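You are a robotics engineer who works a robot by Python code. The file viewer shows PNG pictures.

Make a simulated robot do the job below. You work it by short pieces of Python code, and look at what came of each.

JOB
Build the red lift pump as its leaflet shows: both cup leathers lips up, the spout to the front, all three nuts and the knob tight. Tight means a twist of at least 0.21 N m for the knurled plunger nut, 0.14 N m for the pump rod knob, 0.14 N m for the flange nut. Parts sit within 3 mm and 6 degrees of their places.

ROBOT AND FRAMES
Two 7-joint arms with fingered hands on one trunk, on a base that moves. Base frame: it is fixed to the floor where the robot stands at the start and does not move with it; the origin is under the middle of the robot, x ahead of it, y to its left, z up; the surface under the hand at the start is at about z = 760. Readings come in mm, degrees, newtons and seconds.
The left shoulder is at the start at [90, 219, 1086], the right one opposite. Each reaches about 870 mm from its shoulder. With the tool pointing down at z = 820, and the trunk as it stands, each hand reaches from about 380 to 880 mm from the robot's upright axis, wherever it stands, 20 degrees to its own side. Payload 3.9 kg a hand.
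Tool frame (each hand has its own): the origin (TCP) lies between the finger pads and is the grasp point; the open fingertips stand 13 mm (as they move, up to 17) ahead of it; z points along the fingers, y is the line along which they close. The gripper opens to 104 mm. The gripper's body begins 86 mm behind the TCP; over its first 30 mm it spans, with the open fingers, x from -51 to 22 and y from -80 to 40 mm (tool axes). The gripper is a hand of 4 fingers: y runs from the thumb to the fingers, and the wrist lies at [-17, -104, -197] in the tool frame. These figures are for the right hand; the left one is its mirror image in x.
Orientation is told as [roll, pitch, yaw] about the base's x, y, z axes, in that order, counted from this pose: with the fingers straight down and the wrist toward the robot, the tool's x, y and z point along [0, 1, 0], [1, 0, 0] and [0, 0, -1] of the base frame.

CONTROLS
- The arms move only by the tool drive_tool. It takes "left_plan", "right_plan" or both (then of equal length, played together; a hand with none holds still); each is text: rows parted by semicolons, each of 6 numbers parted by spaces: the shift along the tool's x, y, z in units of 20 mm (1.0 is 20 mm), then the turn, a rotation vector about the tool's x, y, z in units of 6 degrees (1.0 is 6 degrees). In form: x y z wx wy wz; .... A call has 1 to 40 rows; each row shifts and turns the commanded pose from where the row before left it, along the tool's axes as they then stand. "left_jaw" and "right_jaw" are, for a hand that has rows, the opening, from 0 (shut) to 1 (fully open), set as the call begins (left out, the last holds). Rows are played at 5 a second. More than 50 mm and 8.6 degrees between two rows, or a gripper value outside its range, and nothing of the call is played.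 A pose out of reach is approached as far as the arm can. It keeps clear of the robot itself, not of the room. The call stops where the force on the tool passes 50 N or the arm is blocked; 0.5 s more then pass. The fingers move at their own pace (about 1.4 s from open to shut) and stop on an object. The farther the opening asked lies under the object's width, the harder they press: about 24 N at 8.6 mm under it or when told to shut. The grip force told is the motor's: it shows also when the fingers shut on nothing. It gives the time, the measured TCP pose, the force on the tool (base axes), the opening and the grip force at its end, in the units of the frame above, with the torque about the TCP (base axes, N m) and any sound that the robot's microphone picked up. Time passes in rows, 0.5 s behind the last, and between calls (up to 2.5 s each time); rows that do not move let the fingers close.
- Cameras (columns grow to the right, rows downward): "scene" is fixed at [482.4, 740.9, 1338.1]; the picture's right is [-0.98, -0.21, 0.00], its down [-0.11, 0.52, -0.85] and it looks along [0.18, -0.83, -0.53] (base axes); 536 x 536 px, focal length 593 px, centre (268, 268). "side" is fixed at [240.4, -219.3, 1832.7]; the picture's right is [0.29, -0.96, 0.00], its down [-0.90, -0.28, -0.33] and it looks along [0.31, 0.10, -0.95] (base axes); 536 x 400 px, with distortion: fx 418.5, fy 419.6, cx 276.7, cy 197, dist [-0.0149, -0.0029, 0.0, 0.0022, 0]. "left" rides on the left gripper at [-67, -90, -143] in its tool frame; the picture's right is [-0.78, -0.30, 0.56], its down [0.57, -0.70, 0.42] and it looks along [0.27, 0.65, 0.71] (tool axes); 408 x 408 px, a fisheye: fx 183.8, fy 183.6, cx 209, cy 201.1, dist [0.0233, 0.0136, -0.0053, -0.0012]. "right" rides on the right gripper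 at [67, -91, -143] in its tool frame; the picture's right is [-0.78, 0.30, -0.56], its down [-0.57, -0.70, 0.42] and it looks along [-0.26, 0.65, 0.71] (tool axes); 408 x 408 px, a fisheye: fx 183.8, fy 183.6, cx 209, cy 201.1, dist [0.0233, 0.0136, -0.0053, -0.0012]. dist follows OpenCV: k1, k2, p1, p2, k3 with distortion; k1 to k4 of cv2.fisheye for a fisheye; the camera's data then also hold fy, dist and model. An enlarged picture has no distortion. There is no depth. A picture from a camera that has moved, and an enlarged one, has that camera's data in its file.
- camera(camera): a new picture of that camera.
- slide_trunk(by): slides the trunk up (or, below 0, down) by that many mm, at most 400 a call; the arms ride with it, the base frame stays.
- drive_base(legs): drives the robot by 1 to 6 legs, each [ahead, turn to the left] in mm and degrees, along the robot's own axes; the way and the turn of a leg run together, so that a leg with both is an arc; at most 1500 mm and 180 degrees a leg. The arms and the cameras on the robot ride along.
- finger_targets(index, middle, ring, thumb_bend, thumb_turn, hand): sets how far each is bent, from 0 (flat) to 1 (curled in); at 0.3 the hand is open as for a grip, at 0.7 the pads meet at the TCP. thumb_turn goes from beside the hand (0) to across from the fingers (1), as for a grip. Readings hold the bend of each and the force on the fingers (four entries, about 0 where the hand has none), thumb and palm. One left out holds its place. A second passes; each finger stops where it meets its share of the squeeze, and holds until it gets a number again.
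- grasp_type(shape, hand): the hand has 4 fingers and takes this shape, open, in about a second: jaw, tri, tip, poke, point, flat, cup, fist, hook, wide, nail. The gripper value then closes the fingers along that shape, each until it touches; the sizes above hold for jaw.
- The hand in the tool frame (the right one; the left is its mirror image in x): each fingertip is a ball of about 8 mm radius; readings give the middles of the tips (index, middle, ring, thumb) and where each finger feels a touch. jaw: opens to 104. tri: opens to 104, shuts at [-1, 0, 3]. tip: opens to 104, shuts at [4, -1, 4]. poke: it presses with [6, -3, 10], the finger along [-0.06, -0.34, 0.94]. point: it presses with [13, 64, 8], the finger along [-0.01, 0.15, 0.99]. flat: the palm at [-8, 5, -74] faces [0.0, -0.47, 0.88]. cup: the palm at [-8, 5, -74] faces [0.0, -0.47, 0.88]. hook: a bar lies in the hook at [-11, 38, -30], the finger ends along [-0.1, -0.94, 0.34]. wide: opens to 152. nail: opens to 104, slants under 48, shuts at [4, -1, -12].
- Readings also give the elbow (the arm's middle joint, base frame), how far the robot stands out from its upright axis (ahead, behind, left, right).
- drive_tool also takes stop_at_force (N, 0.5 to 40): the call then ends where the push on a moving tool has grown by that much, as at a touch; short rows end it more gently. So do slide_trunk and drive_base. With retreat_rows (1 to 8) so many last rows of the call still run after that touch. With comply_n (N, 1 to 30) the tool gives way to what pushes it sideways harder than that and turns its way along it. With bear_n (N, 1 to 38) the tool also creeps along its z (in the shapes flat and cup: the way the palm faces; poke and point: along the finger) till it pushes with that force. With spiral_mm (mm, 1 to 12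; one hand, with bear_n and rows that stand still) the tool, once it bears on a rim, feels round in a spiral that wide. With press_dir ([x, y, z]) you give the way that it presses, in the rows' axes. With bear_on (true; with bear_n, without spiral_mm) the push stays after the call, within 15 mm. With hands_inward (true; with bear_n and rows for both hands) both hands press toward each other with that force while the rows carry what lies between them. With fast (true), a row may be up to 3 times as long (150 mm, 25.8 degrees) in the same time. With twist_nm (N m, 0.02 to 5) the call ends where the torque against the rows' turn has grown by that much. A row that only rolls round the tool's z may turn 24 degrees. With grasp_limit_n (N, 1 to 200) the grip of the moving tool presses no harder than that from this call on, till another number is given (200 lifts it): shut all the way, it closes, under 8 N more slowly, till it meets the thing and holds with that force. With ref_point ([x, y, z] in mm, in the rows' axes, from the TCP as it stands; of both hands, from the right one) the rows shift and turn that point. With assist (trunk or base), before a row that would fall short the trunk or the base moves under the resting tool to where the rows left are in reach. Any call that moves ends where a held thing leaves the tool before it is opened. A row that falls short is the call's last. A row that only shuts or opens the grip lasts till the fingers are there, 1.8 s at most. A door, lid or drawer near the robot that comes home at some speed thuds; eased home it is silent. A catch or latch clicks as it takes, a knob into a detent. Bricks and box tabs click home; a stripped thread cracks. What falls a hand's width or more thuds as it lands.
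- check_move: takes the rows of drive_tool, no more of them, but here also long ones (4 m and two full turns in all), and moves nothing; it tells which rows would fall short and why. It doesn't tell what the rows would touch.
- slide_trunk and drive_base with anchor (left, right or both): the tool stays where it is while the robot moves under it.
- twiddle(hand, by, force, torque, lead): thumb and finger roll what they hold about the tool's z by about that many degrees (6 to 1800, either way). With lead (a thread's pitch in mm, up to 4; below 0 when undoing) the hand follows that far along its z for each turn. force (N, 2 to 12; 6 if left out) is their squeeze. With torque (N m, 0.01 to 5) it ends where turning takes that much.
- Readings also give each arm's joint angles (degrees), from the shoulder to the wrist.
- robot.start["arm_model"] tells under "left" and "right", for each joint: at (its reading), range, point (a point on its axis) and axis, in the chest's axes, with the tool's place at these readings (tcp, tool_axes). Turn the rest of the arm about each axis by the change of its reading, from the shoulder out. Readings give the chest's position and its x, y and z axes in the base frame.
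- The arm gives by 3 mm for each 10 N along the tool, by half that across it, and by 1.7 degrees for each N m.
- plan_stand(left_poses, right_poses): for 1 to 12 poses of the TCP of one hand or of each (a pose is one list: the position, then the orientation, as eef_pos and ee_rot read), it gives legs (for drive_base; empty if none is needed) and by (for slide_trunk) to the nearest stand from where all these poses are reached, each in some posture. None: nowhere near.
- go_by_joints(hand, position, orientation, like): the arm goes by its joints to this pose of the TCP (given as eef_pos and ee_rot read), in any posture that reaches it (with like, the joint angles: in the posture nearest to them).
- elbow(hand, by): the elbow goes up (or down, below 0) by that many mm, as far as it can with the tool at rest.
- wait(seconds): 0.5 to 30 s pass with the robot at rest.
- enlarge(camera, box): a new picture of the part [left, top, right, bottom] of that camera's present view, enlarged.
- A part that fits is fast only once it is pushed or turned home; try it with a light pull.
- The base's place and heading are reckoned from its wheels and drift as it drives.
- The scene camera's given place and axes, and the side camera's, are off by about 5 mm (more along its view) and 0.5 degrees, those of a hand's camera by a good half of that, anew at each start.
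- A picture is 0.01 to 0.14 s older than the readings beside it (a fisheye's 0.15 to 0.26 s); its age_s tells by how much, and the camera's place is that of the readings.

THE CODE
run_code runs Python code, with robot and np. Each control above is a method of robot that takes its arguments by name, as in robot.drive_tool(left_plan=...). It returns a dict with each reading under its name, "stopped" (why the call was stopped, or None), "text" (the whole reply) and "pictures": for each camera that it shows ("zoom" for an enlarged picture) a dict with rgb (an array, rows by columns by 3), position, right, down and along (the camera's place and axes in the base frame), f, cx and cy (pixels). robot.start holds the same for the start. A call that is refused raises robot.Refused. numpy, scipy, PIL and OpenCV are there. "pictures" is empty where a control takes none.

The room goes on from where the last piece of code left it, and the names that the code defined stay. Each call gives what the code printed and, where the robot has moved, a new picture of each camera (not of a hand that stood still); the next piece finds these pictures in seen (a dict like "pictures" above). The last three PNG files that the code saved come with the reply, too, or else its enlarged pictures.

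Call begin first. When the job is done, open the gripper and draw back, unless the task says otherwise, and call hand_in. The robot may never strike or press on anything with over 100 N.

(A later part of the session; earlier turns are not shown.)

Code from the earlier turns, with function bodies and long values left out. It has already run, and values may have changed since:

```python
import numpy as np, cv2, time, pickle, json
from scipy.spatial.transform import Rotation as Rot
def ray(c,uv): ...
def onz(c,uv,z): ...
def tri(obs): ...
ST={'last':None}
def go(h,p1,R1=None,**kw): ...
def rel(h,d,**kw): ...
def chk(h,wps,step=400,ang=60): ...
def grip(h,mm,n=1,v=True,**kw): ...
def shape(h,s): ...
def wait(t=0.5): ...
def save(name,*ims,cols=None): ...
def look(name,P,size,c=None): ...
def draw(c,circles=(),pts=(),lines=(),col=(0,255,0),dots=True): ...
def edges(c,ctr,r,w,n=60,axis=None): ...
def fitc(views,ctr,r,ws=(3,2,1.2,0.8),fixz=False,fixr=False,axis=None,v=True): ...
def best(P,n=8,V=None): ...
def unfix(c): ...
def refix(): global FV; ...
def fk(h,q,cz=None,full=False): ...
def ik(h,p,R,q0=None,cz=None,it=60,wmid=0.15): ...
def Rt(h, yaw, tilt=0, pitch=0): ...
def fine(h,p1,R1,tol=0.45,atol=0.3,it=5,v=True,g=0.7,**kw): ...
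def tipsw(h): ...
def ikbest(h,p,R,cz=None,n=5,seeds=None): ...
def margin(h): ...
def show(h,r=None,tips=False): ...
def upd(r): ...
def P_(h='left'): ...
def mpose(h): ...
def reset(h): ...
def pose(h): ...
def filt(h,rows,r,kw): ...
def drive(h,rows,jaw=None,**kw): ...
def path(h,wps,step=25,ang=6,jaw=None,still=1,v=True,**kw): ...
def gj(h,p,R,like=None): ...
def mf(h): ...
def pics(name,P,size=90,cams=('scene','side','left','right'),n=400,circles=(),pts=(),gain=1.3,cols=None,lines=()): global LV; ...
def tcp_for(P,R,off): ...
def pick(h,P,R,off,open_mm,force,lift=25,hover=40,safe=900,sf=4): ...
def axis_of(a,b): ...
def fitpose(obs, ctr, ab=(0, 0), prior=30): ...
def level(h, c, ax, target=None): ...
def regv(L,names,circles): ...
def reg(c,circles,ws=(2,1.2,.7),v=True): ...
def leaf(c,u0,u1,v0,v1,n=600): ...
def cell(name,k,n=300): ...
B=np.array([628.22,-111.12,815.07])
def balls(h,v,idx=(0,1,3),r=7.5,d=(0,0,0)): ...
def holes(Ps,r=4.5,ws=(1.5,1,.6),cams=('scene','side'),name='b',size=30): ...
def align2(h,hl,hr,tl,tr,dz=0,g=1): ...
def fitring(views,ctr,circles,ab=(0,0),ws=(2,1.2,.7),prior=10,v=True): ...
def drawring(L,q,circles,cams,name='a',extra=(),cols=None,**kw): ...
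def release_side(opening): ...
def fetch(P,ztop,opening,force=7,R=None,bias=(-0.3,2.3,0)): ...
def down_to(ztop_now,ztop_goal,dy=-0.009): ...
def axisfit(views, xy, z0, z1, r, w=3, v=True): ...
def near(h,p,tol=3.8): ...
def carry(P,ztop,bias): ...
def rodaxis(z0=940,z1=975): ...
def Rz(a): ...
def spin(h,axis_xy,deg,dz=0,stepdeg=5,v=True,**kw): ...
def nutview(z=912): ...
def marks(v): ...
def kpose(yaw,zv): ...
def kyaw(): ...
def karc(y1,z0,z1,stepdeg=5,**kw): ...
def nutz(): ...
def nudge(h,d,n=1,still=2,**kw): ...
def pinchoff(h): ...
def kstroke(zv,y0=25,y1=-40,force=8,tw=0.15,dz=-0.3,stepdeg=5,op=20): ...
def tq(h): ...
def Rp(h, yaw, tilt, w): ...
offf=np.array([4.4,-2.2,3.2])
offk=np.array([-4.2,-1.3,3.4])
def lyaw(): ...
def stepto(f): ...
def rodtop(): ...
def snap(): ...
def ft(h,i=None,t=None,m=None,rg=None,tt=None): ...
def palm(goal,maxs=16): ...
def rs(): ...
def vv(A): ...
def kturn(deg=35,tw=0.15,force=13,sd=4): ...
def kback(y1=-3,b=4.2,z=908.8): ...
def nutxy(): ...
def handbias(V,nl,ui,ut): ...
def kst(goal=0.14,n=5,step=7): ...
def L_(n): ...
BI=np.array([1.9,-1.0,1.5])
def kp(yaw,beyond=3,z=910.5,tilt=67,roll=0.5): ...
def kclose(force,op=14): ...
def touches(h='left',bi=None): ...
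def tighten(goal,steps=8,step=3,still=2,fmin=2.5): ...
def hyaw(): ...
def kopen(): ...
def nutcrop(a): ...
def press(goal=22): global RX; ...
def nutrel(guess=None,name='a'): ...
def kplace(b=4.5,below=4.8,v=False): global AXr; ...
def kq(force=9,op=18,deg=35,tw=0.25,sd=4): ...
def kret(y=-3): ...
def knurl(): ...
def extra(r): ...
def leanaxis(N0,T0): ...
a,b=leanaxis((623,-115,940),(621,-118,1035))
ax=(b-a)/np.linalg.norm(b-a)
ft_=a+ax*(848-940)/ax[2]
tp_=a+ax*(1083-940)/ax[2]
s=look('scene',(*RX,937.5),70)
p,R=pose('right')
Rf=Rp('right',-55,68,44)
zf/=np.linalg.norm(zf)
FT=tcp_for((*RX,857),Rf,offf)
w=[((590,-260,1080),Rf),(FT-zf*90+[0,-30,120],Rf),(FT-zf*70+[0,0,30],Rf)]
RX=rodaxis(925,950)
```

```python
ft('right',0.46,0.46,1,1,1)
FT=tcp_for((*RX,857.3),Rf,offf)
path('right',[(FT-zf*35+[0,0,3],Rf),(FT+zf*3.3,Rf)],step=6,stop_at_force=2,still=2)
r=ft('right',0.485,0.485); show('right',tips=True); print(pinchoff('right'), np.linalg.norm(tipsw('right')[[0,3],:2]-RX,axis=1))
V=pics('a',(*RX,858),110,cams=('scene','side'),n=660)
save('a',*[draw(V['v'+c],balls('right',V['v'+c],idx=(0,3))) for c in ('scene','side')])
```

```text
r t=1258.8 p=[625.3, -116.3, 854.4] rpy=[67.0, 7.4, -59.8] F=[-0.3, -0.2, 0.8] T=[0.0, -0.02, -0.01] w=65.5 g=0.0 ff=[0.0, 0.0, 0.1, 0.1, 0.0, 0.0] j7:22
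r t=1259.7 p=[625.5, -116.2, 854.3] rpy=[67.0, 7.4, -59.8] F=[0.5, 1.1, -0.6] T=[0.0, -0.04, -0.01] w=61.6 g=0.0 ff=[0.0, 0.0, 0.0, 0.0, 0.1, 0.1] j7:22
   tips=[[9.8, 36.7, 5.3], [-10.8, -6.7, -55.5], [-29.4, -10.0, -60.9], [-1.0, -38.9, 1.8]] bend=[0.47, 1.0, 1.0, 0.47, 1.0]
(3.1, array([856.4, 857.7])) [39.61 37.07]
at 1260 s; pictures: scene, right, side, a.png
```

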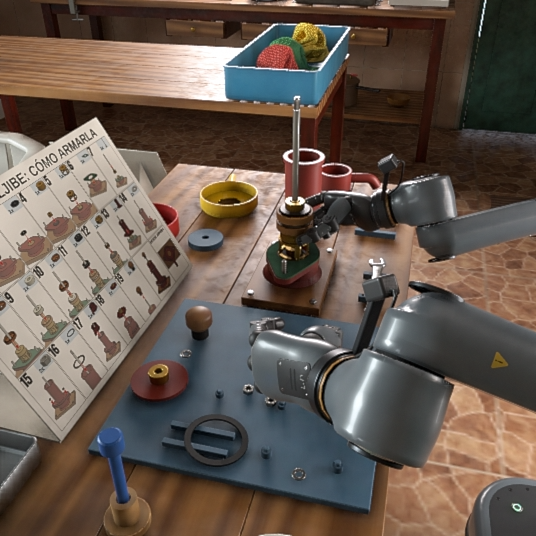

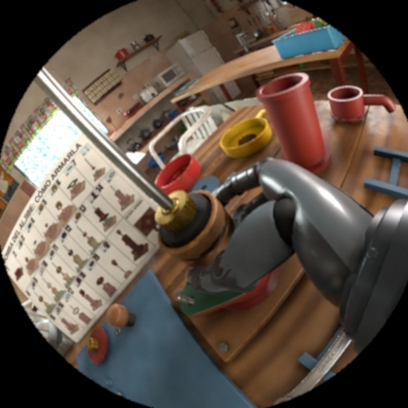

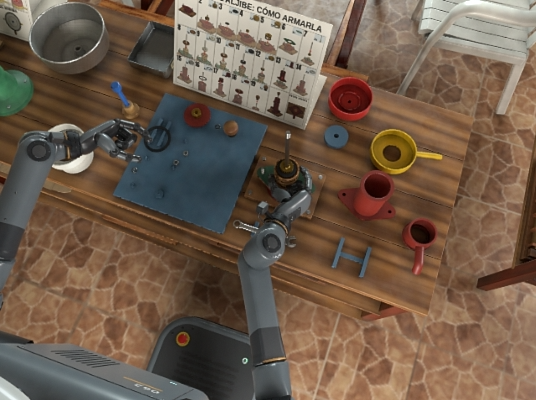

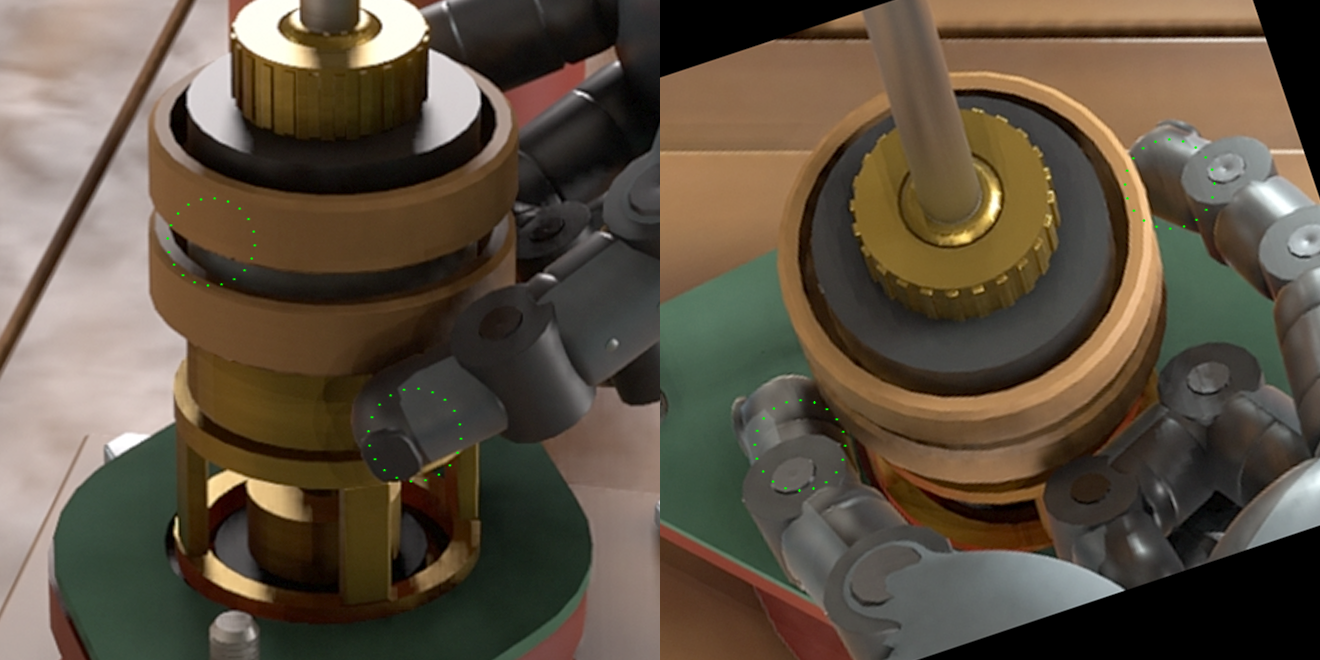

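```python
nudge('right',np.array([0,0,-3.0])-zf*1.2+np.array([-0.57,0.82,0])*0.8,n=2,still=2)
r=ft('right',0.51,0.51); show('right',tips=True); print(pinchoff('right'))
V=pics('a',(*RX,858),110,cams=('scene','side'),n=660)
save('a',*[draw(V['v'+c],balls('right',V['v'+c],idx=(0,3))) for c in ('scene','side')])
```

```text
r t=1261.9 p=[624.2, -115.7, 851.1] rpy=[67.0, 7.4, -59.8] F=[-0.8, -0.9, -0.2] T=[-0.03, 0.03, 0.0] w=53.2 g=0.2 ff=[0.0, 0.0, 0.0, 0.0, 0.2, 0.0] j7:21
   tips=[[10.0, 33.6, 5.5], [-10.8, -6.7, -55.5], [-29.4, -10.0, -60.9], [-0.1, -33.5, 2.0]] bend=[0.5, 1.0, 1.0, 0.5, 1.0]
(2.2, array([853.9, 854.7]))
at 1262 s; pictures: scene, right, side, a.png
```

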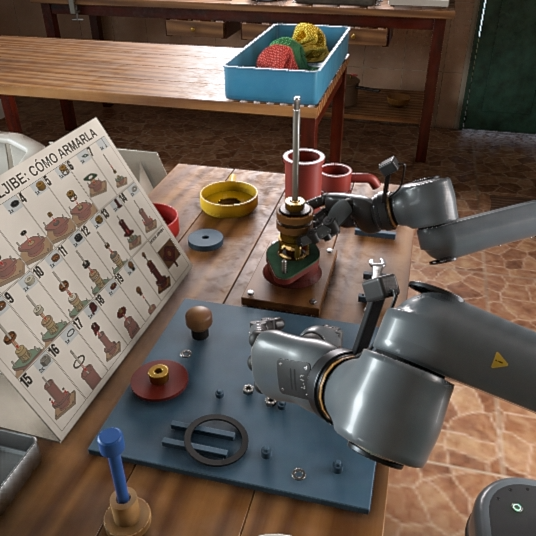

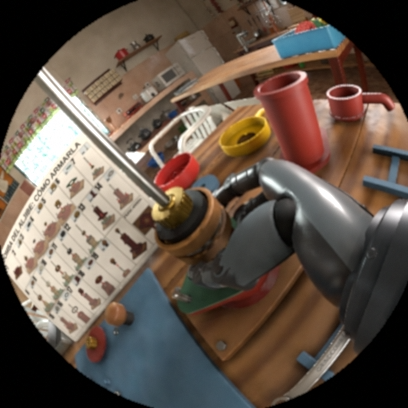

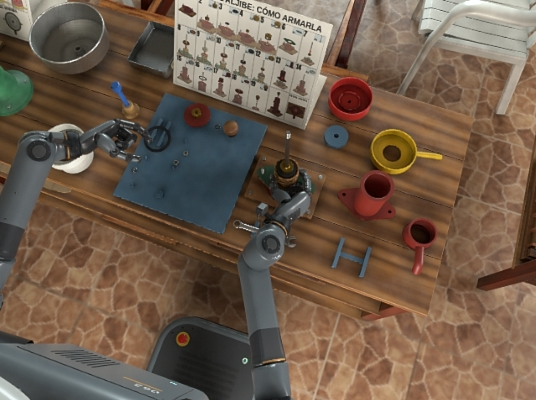

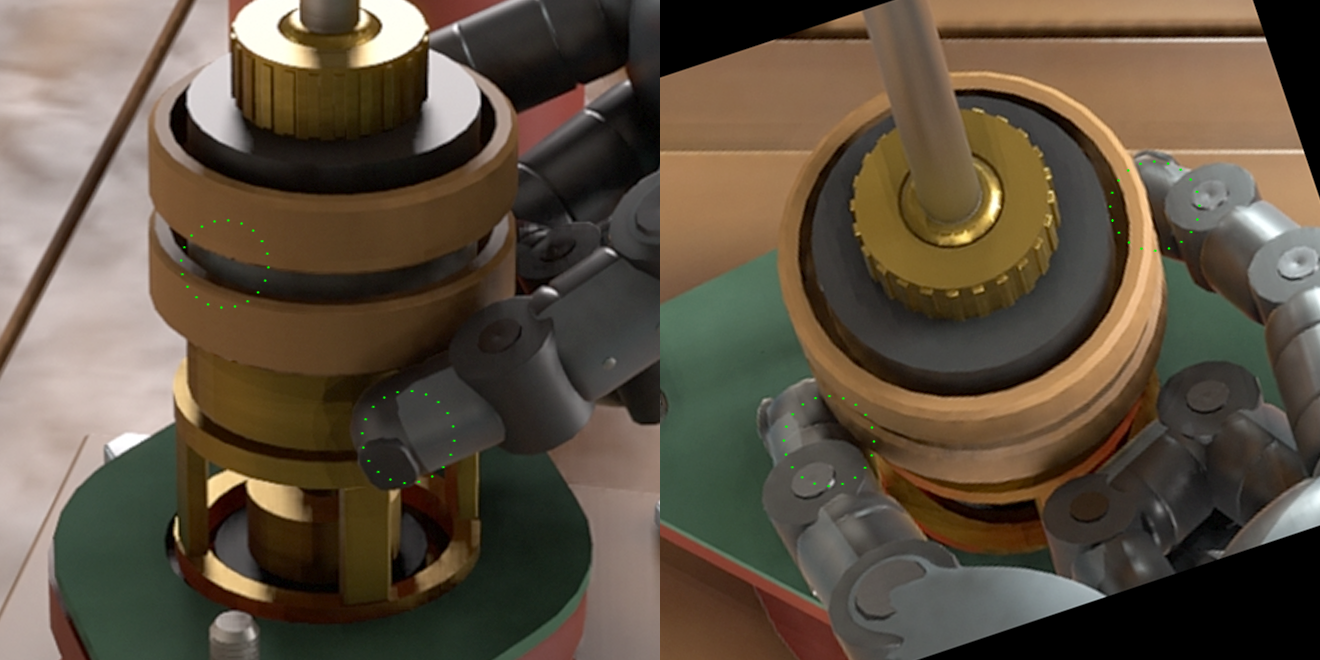

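```python
def dtip(h): T=np.array(ST['last'][h+'_fingertips']); return round(float(np.linalg.norm(T[0]-T[3])),1)
ft('right',0.54,0.535)
r=grip('right',35,n=4,grasp_limit_n=11); print(dtip('right'),r.get('right_touch'))
for i in range(2):
    r=wait(1.5); print(dtip('right'),r['right_finger_force'],r['right_finger forces'],mf('right'))
a=rodaxis(925,950); b=rodaxis(1020,1055)
mv=B[:2]-a; print(mv)
r=nudge('right',np.r_[mv*1.15,0],n=4,still=3); show('right'); print(dtip('right'))
a=rodaxis(925,950); b=rodaxis(1020,1055)
V=pics('a',(*RX,858),110,cams=('scene','side'),n=660)
```

```text
r t=1264.9 p=[624.4, -115.4, 851.1] rpy=[67.0, 7.4, -59.7] F=[0.4, 0.6, 1.4] T=[0.03, -0.01, -0.02] w=39.2 g=4.9 ff=[3.9, 0.0, 0.0, 0.1, 4.1, 0.0] j7:21
   tips=[[9.7, 26.0, 3.7], [-11.5, -3.1, -54.4], [-30.4, -5.9, -62.1], [-0.3, -26.3, 2.7]] bend=[0.56, 0.99, 1.0, 0.55, 1.0]
53.3 [[9.3, 23.9, 2.3], None, None, [-0.3, -24.5, 2.3]]
53.3 4.7 [4.0, 0.0, 0.1, 0.1, 4.3, 0.1] [0.7, 0.83, 0.04]
53.3 5.0 [3.9, 0.1, 0.0, 0.0, 4.3, 0.0] [0.51, 0.98, 0.08]
axis [ 626.99 -114.32] [-0.45  0.9 ]
axis [ 626.99 -114.63] [-0.4  1.2]
[1.23 3.2 ]
r t=1269.7 p=[625.4, -114.2, 851.6] rpy=[67.0, 7.4, -59.8] F=[-0.7, -1.4, 0.4] T=[-0.01, -0.03, 0.0] w=38.8 g=5.0 ff=[4.3, 0.1, 0.0, 0.0, 3.3, 0.0] j7:21
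54.5
axis [ 627.73 -113.29] [-1.35  0.1 ]
axis [ 627.73 -113.6 ] [-1.3  0.4]
at 1270 s; pictures: scene, right, side, a.png
```

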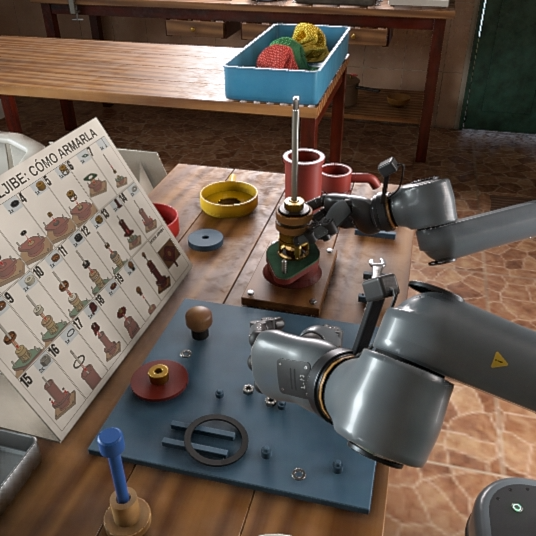

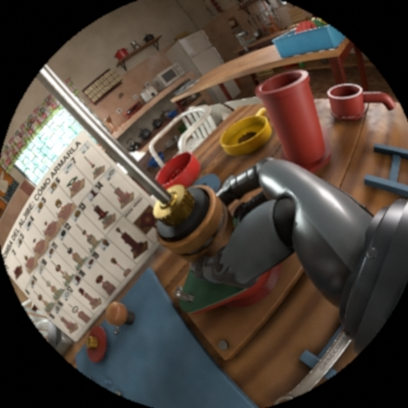

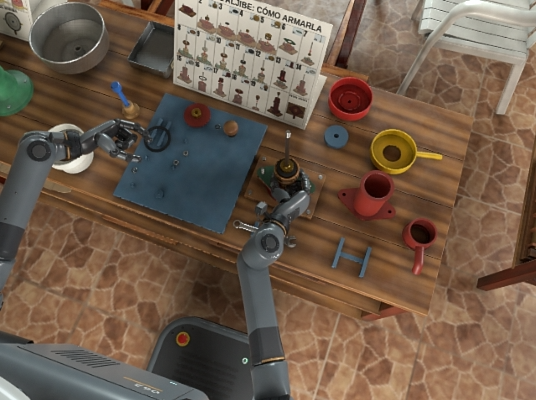

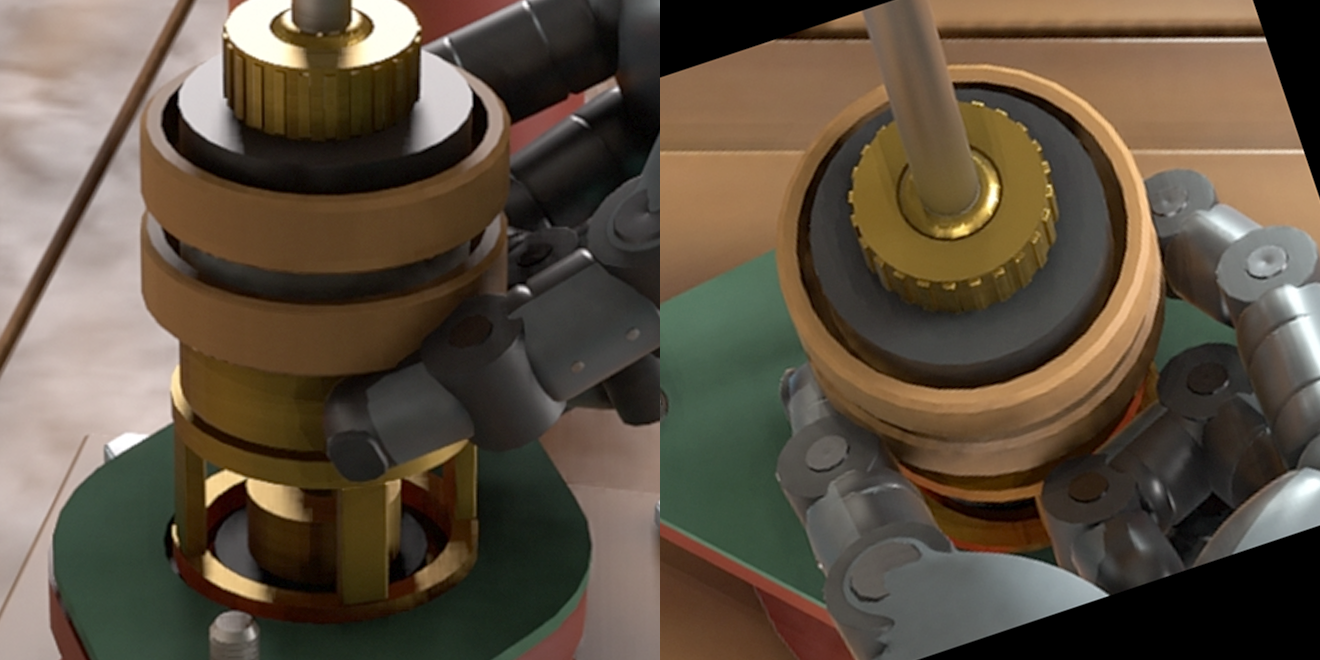

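```python
r=grip('right',43,n=2); r=grip('right',54,n=2); 
a=rodaxis(925,950); RX=a
nudge('right',(0.2,-0.8,2.0),n=1,still=2); print(pinchoff('right'),np.linalg.norm(tipsw('right')[[0,3],:2]+[1.7,1]-RX,axis=1))
r=grip('right',35,n=4,grasp_limit_n=11); print(dtip('right'),r.get('right_touch'))
for i in range(2):
    r=wait(1.5); print(dtip('right'),r['right_finger_force'],r['right_finger forces'],mf('right'))
a=rodaxis(925,950); b=rodaxis(1020,1055)
V=pics('a',(*RX,858),110,cams=('scene','side'),n=660)
```

```text
r t=1270.6 p=[625.8, -112.2, 850.9] rpy=[67.0, 7.4, -59.7] F=[-0.3, -0.2, 0.3] T=[0.0, 0.0, -0.02] w=41.2 g=0.1 ff=[0.3, 0.0, 0.1, 0.0, 0.1, 0.1] j7:21
   tips=[[8.9, 29.1, 3.5], [-11.1, -3.1, -53.4], [-29.4, -4.7, -62.7], [0.7, -29.6, 3.1]] bend=[0.53, 0.99, 1.0, 0.55, 1.0]
r t=1271.6 p=[625.7, -112.5, 850.8] rpy=[67.0, 7.4, -59.8] F=[0.5, 0.6, -0.1] T=[0.02, -0.04, -0.03] w=53.8 g=0.1 ff=[0.0, 0.0, 0.0, 0.0, 0.0, 0.0] j7:21
   tips=[[9.5, 33.9, 4.1], [-11.4, -2.7, -45.6], [-30.2, -7.2, -54.5], [-0.8, -35.5, 2.8]] bend=[0.5, 0.93, 0.95, 0.49, 1.0]
axis [ 627.73 -113.29] [-1.35  0.1 ]
(3.1, array([856.1, 856.1])) [34.77 36.13]
r t=1274.5 p=[625.4, -113.2, 852.0] rpy=[66.9, 7.5, -59.8] F=[-0.2, -0.8, 0.2] T=[0.02, -0.02, 0.01] w=42.7 g=11.0 ff=[10.9, 0.0, 0.1, 0.0, 10.1, 0.0] j7:22
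   tips=[[8.4, 27.8, 3.9], [-11.6, -1.9, -57.0], [-29.7, -5.3, -64.2], [-0.7, -30.2, 3.3]] bend=[0.55, 1.0, 1.0, 0.53, 1.0]
58.7 [[9.9, 23.9, 1.8], None, None, [2.6, -25.9, -2.7]]
58.3 10.7 [10.7, 0.1, 0.0, 0.0, 10.6, 0.0] [0.05, -0.38, 0.01]
58.7 11.1 [10.7, 0.0, 0.0, 0.0, 10.7, 0.0] [-0.25, -0.06, 0.12]
axis [ 628.3  -112.14] [-0.75 -0.95]
axis [ 629.61 -112.09] [-2.05 -0.65]
at 1278 s; pictures: scene, right, side, a.png
```

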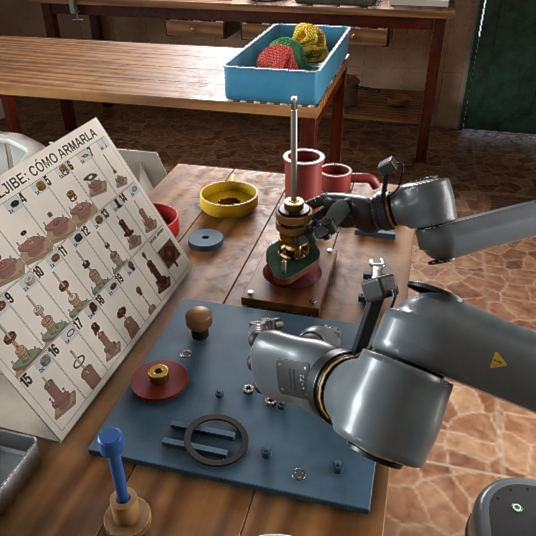

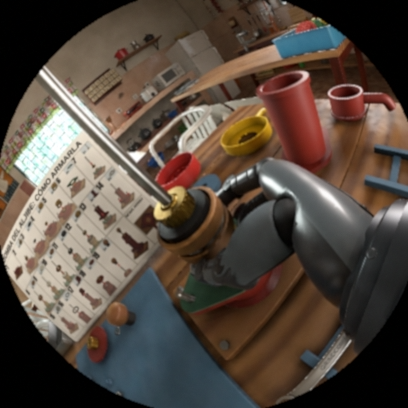

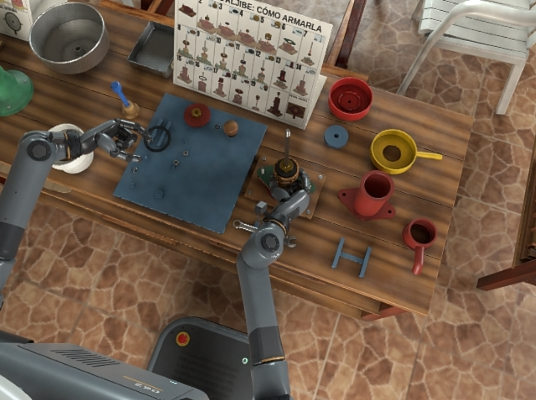

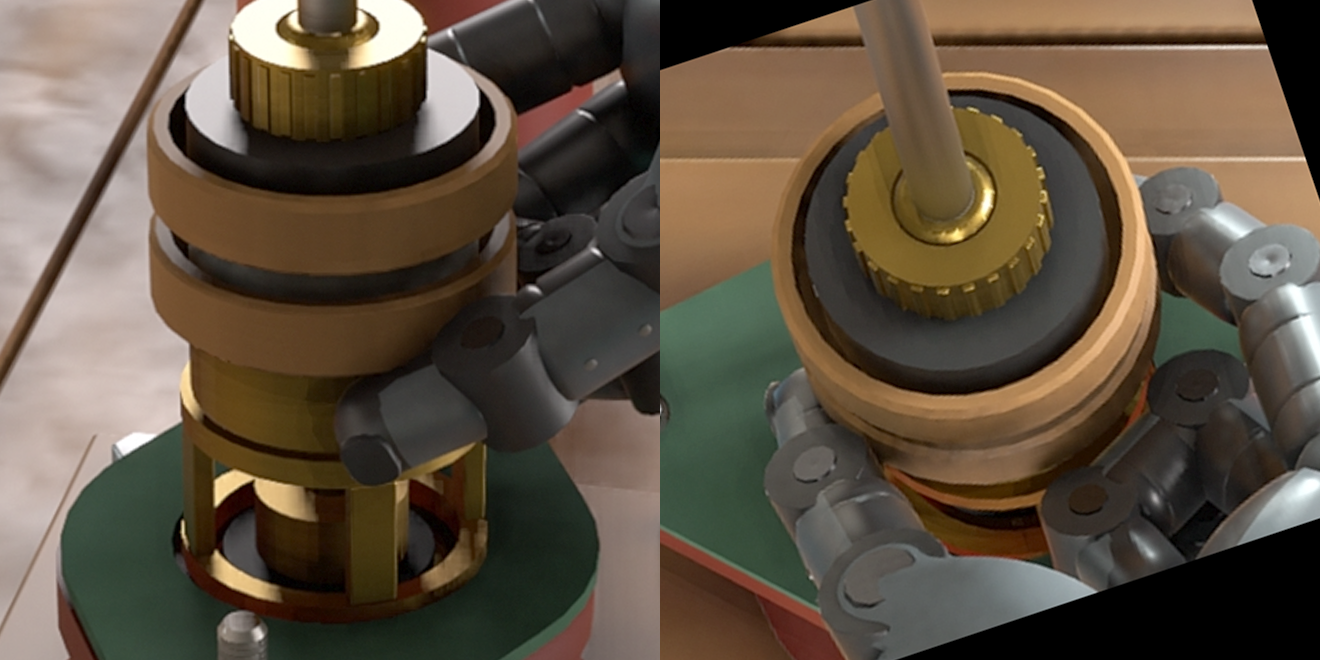

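```python
RX=np.array([628.0,-112.15])
def kp(yaw,beyond=3,z=910.5,tilt=73,roll=-0.3):
    R=Rz(yaw)@Rot.from_euler('y',roll,degrees=True).as_matrix()@Rp('left',0,tilt,26); zf_=R[:,2].copy(); zf_[2]=0; zf_/=np.linalg.norm(zf_)
    return tcp_for(np.r_[RX,z]+zf_*beyond-BI,R,offk),R
ft('left',0.545,0.55,1,1,1)
p,R=kp(-3,-170,950); gj('left',p,R,like=[20,40,-28,101,68,-36,60]); reset('left')
path('left',[kp(-3,-55,922),kp(-3,-25,917),kp(-3,0,913)],step=12,still=2)
print(ST['last']['left_joint angles'],ST['last']['left_elbow']); show('right'); print(dtip('right'))
im=kplace(4.0,2.4); off,d,f,u,im=nutrel(); print(pinchoff('left'))
V=pics('a',(*RX,905),90,cams=('side','right'),n=500); save('b',im)
```

```text
l t=1280.5 p=[627.7, 63.0, 944.7] rpy=[-71.9, 10.9, 2.8] F=[-0.7, 1.7, -0.4] T=[0.0, -0.04, 0.02] w=42.3 g=0.1 ff=[0.0, 0.0, 0.0, 0.0, 0.0, 0.1] j4:44
   q [19.6, 36.8, -26.3, 99.5, 73.5, -34.8, 54.6] elbow [194.4, 376.6, 1012.9]
l t=1284.3 p=[627.5, -106.7, 909.6] rpy=[-71.9, 11.0, 2.8] F=[-0.4, -0.9, 0.1] T=[-0.01, 0.0, -0.01] w=42.3 g=0.0 ff=[0.0, 0.0, 0.0, 0.0, 0.0, 0.0] j2:36
[24.8, 13.3, -36.7, 86.5, 43.4, -29.7, 69.1] [222.4, 260.2, 977.3]
r t=1284.3 p=[625.5, -112.9, 852.5] rpy=[66.9, 7.5, -59.8] F=[0.2, 0.4, -0.8] T=[0.0, 0.05, 0.02] w=41.3 g=11.0 ff=[9.4, 0.1, 0.1, 0.1, 9.7, 0.0] j7:21
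57.6
nut in readings [ 627.9 -110.4  913.5] | pinch: beyond 0.8 lateral -0.8 below top 1.0
nut in readings [ 628.2 -110.2  912.6] | pinch: beyond 5.1 lateral -3.2 below top 0.1
(-3.7, array([911.1, 913.9]))
at 1285 s; pictures: scene, left, side, a.png, b.png
```

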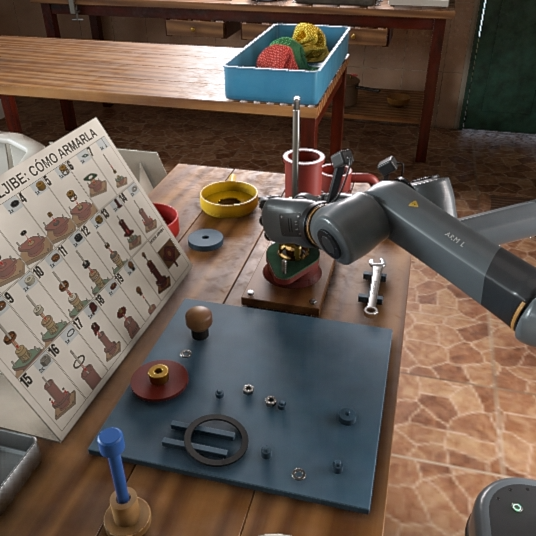

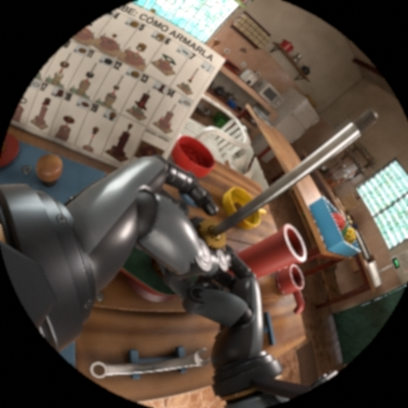

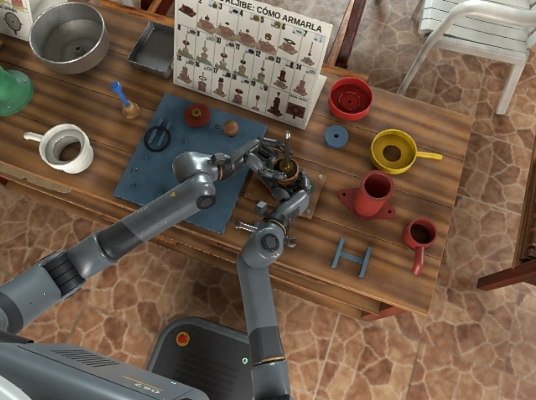

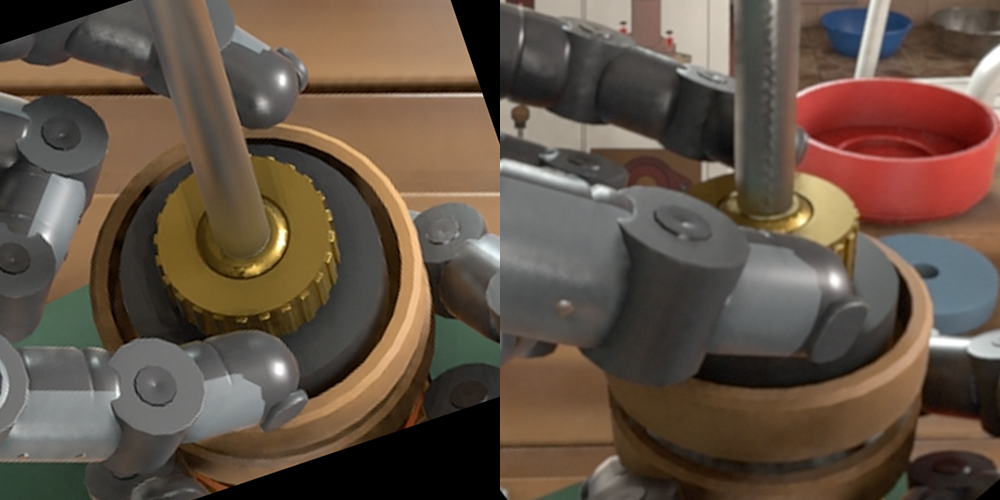

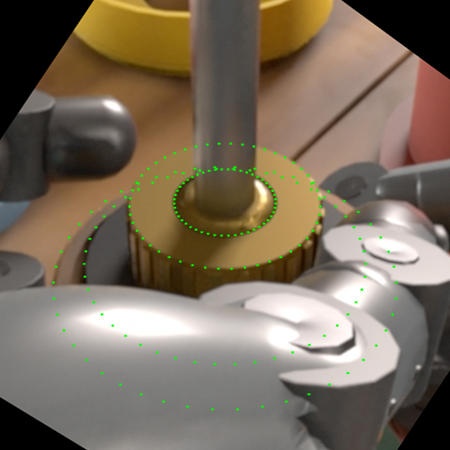

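```python
def relto(V,ns,nr,ps,pr,ztop=913.75):
    N=onz(V['vside'],ns,ztop); c=dict(V['vright']); d=ray(c,nr); d/=np.linalg.norm(d); x=N-c['position']; c['position']=c['position']+(x-d*(x@d))
    P,e=tri([(V['vside'],ps),(c,pr)]); print('nut',N,'point',P,e); return N,P
N,P=relto(V,(248,240),(262,208),(260,372),(300,295))
N,P2=relto(V,(248,240),(262,208),(155,385),(183,222))
print(tipsw('left')[[0,3]], onz(V['vside'],(263,90),P[2]-2.8))
```

```text
nut [ 626.32 -112.81  913.75] point [ 600.84 -115.61  913.37] [0.74, 0.74]
nut [ 626.32 -112.81  913.75] point [592.62 -99.29 930.85] [0.74, 0.74]
[[ 654.41 -116.42  911.09]
 [ 598.2  -115.2   913.94]] [ 656.9  -115.17  910.57]
at 1285 s; pictures: none, as the robot has not moved
```

```python
RX=np.array([626.4,-112.8])
nudge('left',(-1.4,-1.2,-0.4),still=2)
p,R=pose('left'); AXr=(p+R@np.array([-4.0,-1.2,3.4])-f*3.8)[:2]
def kq(force=9,op=18,deg=35,tw=0.25,sd=4,opn=True):
    r=grip('left',op,n=3,v=False,grasp_limit_n=force); print('  grip d',dtip('left'),r['left_finger_force'],r['left_finger forces'],mf('left'),r['left_torque'][2],'| R',dtip('right'),r['right_finger forces'][0::4],r['right_contact_force'])
    if dtip('left')>37.5 and r['left_finger forces'][0]>4:
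        r=spin('left',AXr,-deg,dz=-0.004*deg,stepdeg=sd,v=False,still=1,twist_nm=tw)
    F=np.array(r['left_contact_force']); dd=(pose('left')[0][:2]-AXr)/1000; t=r['left_torque'][2]+dd[0]*F[1]-dd[1]*F[0]
    print(f"yaw={hyaw():.0f} T={t:.3f} F={F} d={dtip('left')} g={r['left_finger_force']} {r['left_finger forces']} | R d={dtip('right')} {r['right_finger forces'][0::4]} FR={r['right_contact_force']} TR={r['right_torque'][2]} {margin('left')} {r['stopped']}")
    st=r['stopped']
    if opn: ft('left',0.555,0.56,1,1)
    return t,st
k0=knurl(); t,st=kq(12,19,25,0.27); k1=knurl(); show('right')
V=pics('a',(*RX,905),90,cams=('side','right'),n=500); save('b',k0,k1)
```

```text
grip d 22.8 9.5 [1.5, 0.0, 0.1, 0.0, 0.5, 0.0] [0.13, 0.65, 3.1] -0.1 | R 54.1 [5.5, 3.0] [5.7, 0.0, -9.0]
yaw=-3 T=-0.086 F=[-3.1  5.3 14.5] d=22.8 g=9.5 [1.5, 0.0, 0.1, 0.0, 0.5, 0.0] | R d=54.1 [5.5, 3.0] FR=[5.7, 0.0, -9.0] TR=-0.09 j2:36 None
r t=1289.4 p=[625.3, -113.3, 854.3] rpy=[67.0, 7.6, -59.7] F=[0.7, -0.3, 0.4] T=[0.0, 0.02, 0.02] w=37.2 g=2.8 ff=[4.1, 0.0, 0.0, 0.0, 3.0, 0.0] j7:21
at 1289 s; pictures: scene, right, left, side, a.png, b.png
```

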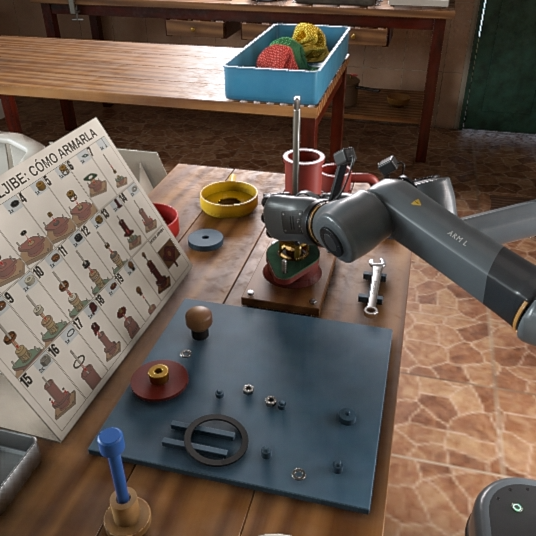

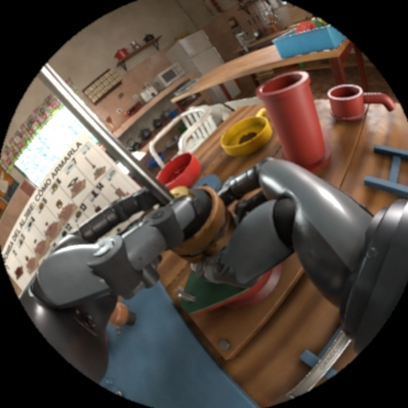

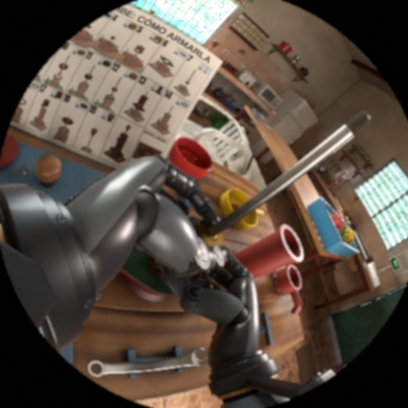

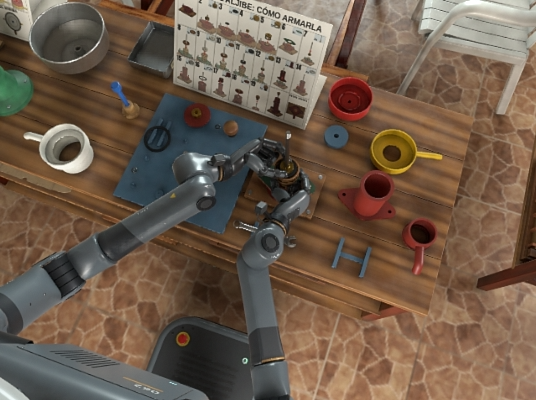

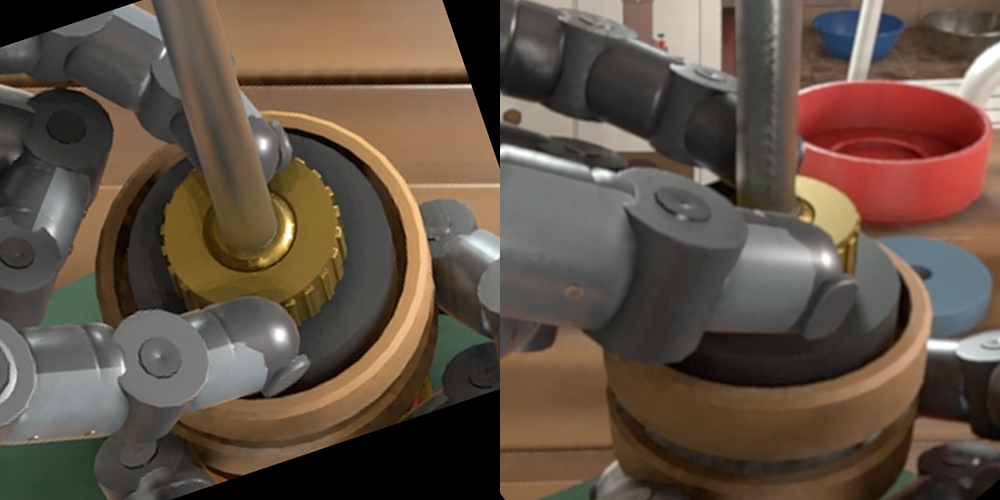

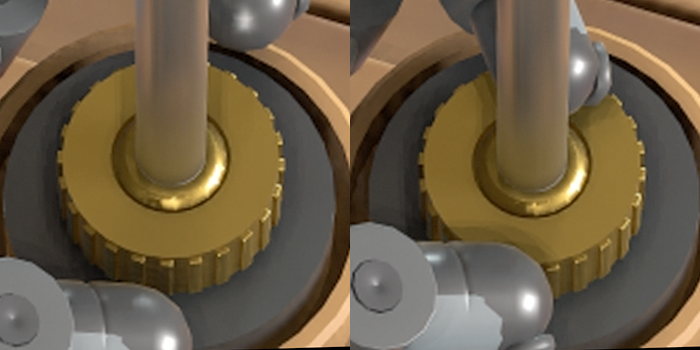

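```python
show('left',tips=True)
ft('left',0.53,0.535,1,1); show('left',tips=True)
r=grip('right',44,n=2); r=grip('right',54,n=2)
reset('left'); reset('right')
a=rodaxis(990,1020); b=rodaxis(1025,1055)
V=pics('a',(*RX,905),90,cams=('side','right'),n=500)
```

```text
l t=1289.4 p=[623.0, -111.7, 912.6] rpy=[-72.2, 10.6, 2.8] F=[-0.5, -0.3, 6.9] T=[-0.06, -0.1, 0.0] w=21.1 g=3.3 ff=[6.7, 0.0, 0.0, 0.0, 0.0, 0.1] j2:35
   tips=[[-7.7, 13.5, -0.7], [10.9, -6.7, -56.3], [29.4, -9.8, -61.2], [-0.2, -21.5, 2.9]] bend=[0.71, 1.0, 1.0, 0.6, 1.0]
l t=1290.7 p=[621.9, -112.6, 912.0] rpy=[-72.1, 10.7, 2.5] F=[-2.6, -1.3, 6.6] T=[-0.01, -0.13, -0.05] w=33.3 g=3.8 ff=[6.6, 0.0, 0.1, 0.1, 0.1, 0.0] j2:35
   tips=[[-7.5, 16.1, -1.7], [10.9, -6.7, -56.3], [29.4, -9.8, -61.2], [3.4, -30.6, 1.6]] bend=[0.7, 1.0, 1.0, 0.56, 1.0]
r t=1292.8 p=[625.3, -113.5, 854.4] rpy=[67.1, 7.4, -59.8] F=[0.6, -0.1, 0.4] T=[0.03, 0.0, 0.01] w=43.1 g=0.0 ff=[0.2, 0.0, 0.0, 0.0, 0.2, 0.1] j7:21
   tips=[[9.6, 29.4, 4.4], [-11.3, -3.1, -53.7], [-30.5, -6.5, -60.0], [-1.0, -30.4, 3.3]] bend=[0.53, 0.97, 0.99, 0.53, 1.0]
r t=1293.7 p=[625.3, -113.3, 854.1] rpy=[67.1, 7.4, -59.7] F=[0.9, -0.7, 0.3] T=[0.0, -0.01, 0.0] w=53.4 g=0.0 ff=[0.2, 0.1, 0.0, 0.0, 0.0, 0.0] j7:21
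   tips=[[9.4, 33.8, 4.4], [-11.4, -3.1, -46.2], [-29.9, -6.7, -53.0], [-0.3, -35.1, 2.4]] bend=[0.49, 0.93, 0.95, 0.5, 1.0]
axis [ 624.71 -110.83] [ 1.35 -2.35]
axis [ 624.55 -110.2 ] [ 1.4 -3. ]
at 1294 s; pictures: scene, right, left, side, a.png
```

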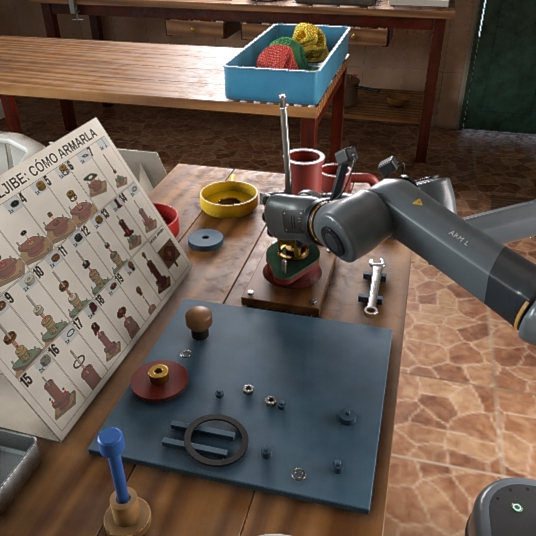

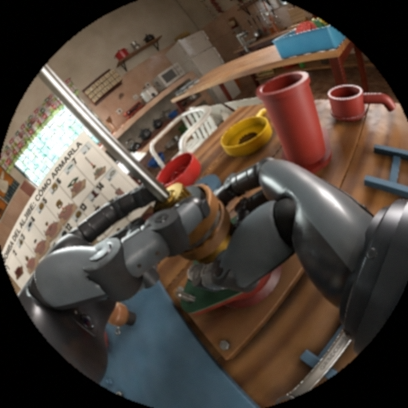

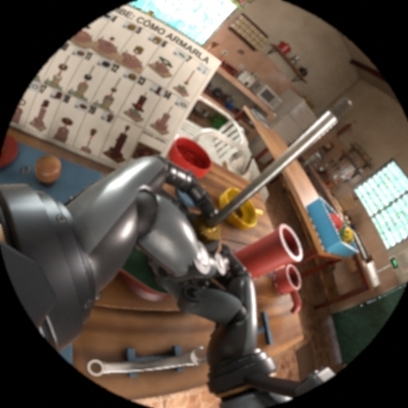

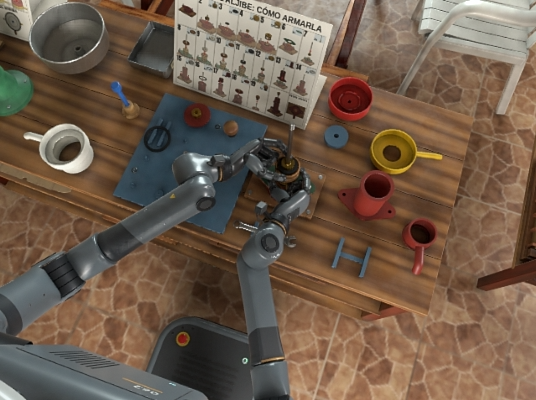

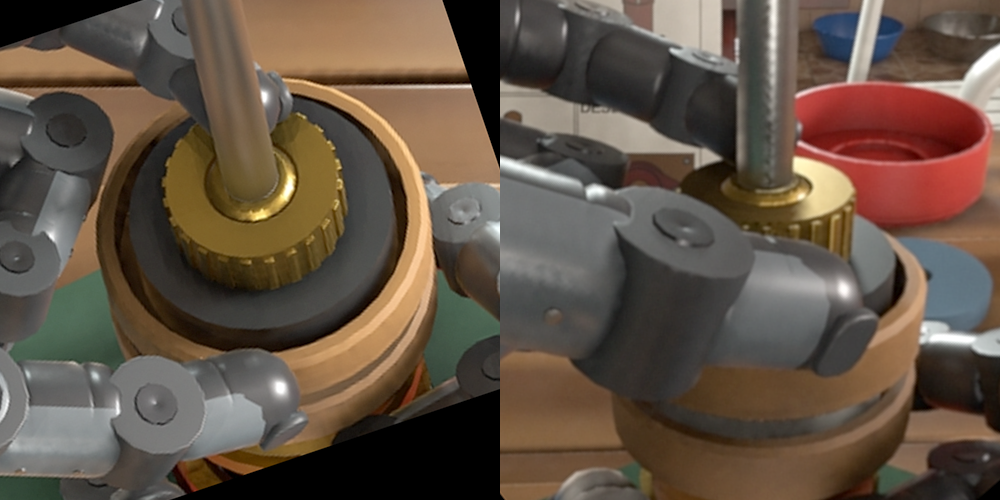

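```python
nudge('left',(-4,1,1.5),n=4,still=2); show('left',tips=True)
nudge('left',(-3,0.5,2),n=4,still=2); show('left',tips=True)
V=pics('a',(*RX,905),90,cams=('side','right'),n=500)
```

```text
l t=1295.5 p=[619.1, -111.9, 915.4] rpy=[-72.3, 10.2, 2.5] F=[-1.0, -0.5, 6.6] T=[-0.07, -0.18, 0.04] w=47.7 g=3.8 ff=[7.3, 0.1, 0.1, 0.0, 0.1, 0.1] j2:36
   tips=[[-10.3, 29.7, 0.0], [10.9, -6.7, -56.3], [29.4, -9.8, -61.2], [3.4, -32.0, 2.2]] bend=[0.55, 1.0, 1.0, 0.52, 1.0]
l t=1296.8 p=[616.2, -112.6, 914.0] rpy=[-72.3, 10.5, 2.5] F=[-1.7, -0.4, 4.9] T=[-0.06, -0.13, -0.03] w=46.3 g=2.4 ff=[5.0, 0.1, 0.0, 0.0, 0.0, 0.1] j2:36
   tips=[[-10.0, 28.7, -1.4], [10.9, -6.7, -56.3], [29.4, -9.8, -61.2], [3.4, -32.0, 2.2]] bend=[0.56, 1.0, 1.0, 0.52, 1.0]
at 1297 s; pictures: scene, left, side, a.png
```

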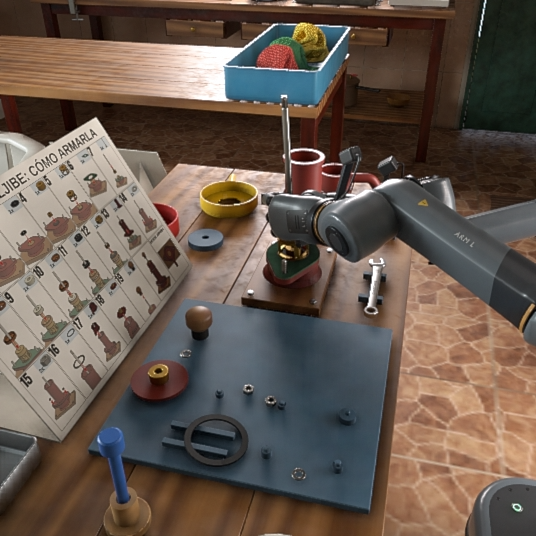

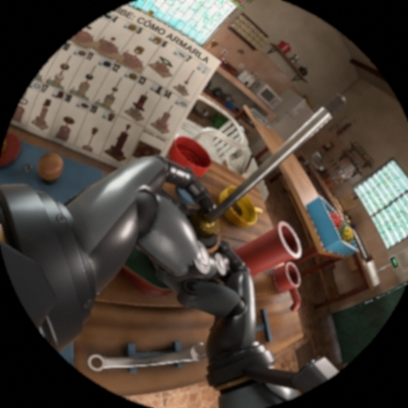

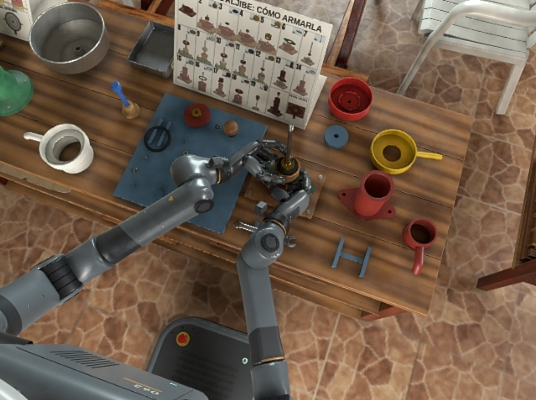

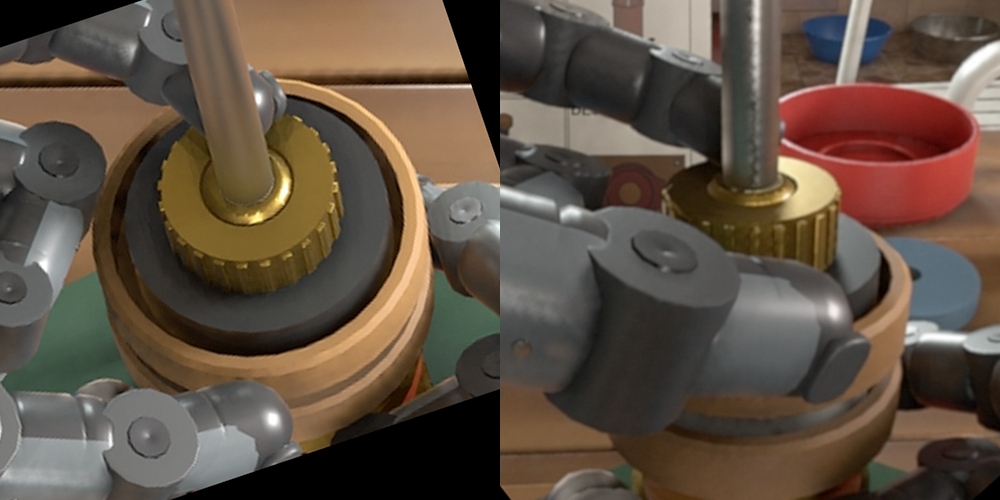

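```python
nudge('left',(-5,0.5,0.5),n=4,still=2); show('left',tips=True)
s1=pics('b',(*RX,905),90,cams=('side','right'),n=400)
nudge('left',(-2,0,3.5),n=4,still=2); show('left',tips=True)
V=pics('a',(*RX,905),90,cams=('side','right'),n=500)
```

```text
l t=1298.1 p=[611.1, -110.1, 914.4] rpy=[-72.1, 10.6, 2.6] F=[-1.4, 0.0, 3.3] T=[-0.02, -0.11, -0.01] w=46.6 g=2.1 ff=[3.9, 0.0, 0.0, 0.1, 0.1, 0.0] j2:36
   tips=[[-10.2, 30.4, -1.8], [10.9, -6.7, -56.3], [29.4, -9.8, -61.2], [3.4, -32.0, 2.2]] bend=[0.56, 1.0, 1.0, 0.52, 1.0]
l t=1299.4 p=[609.6, -108.4, 916.2] rpy=[-71.9, 10.9, 2.7] F=[-0.1, -0.6, 0.4] T=[0.01, 0.02, 0.0] w=49.3 g=0.1 ff=[0.1, 0.0, 0.0, 0.0, 0.1, 0.0] j2:36
   tips=[[-10.0, 31.7, 0.0], [10.9, -6.7, -56.3], [29.4, -9.8, -61.2], [3.4, -32.0, 2.2]] bend=[0.54, 1.0, 1.0, 0.52, 1.0]
at 1299 s; pictures: scene, left, side, b.png, a.png
```

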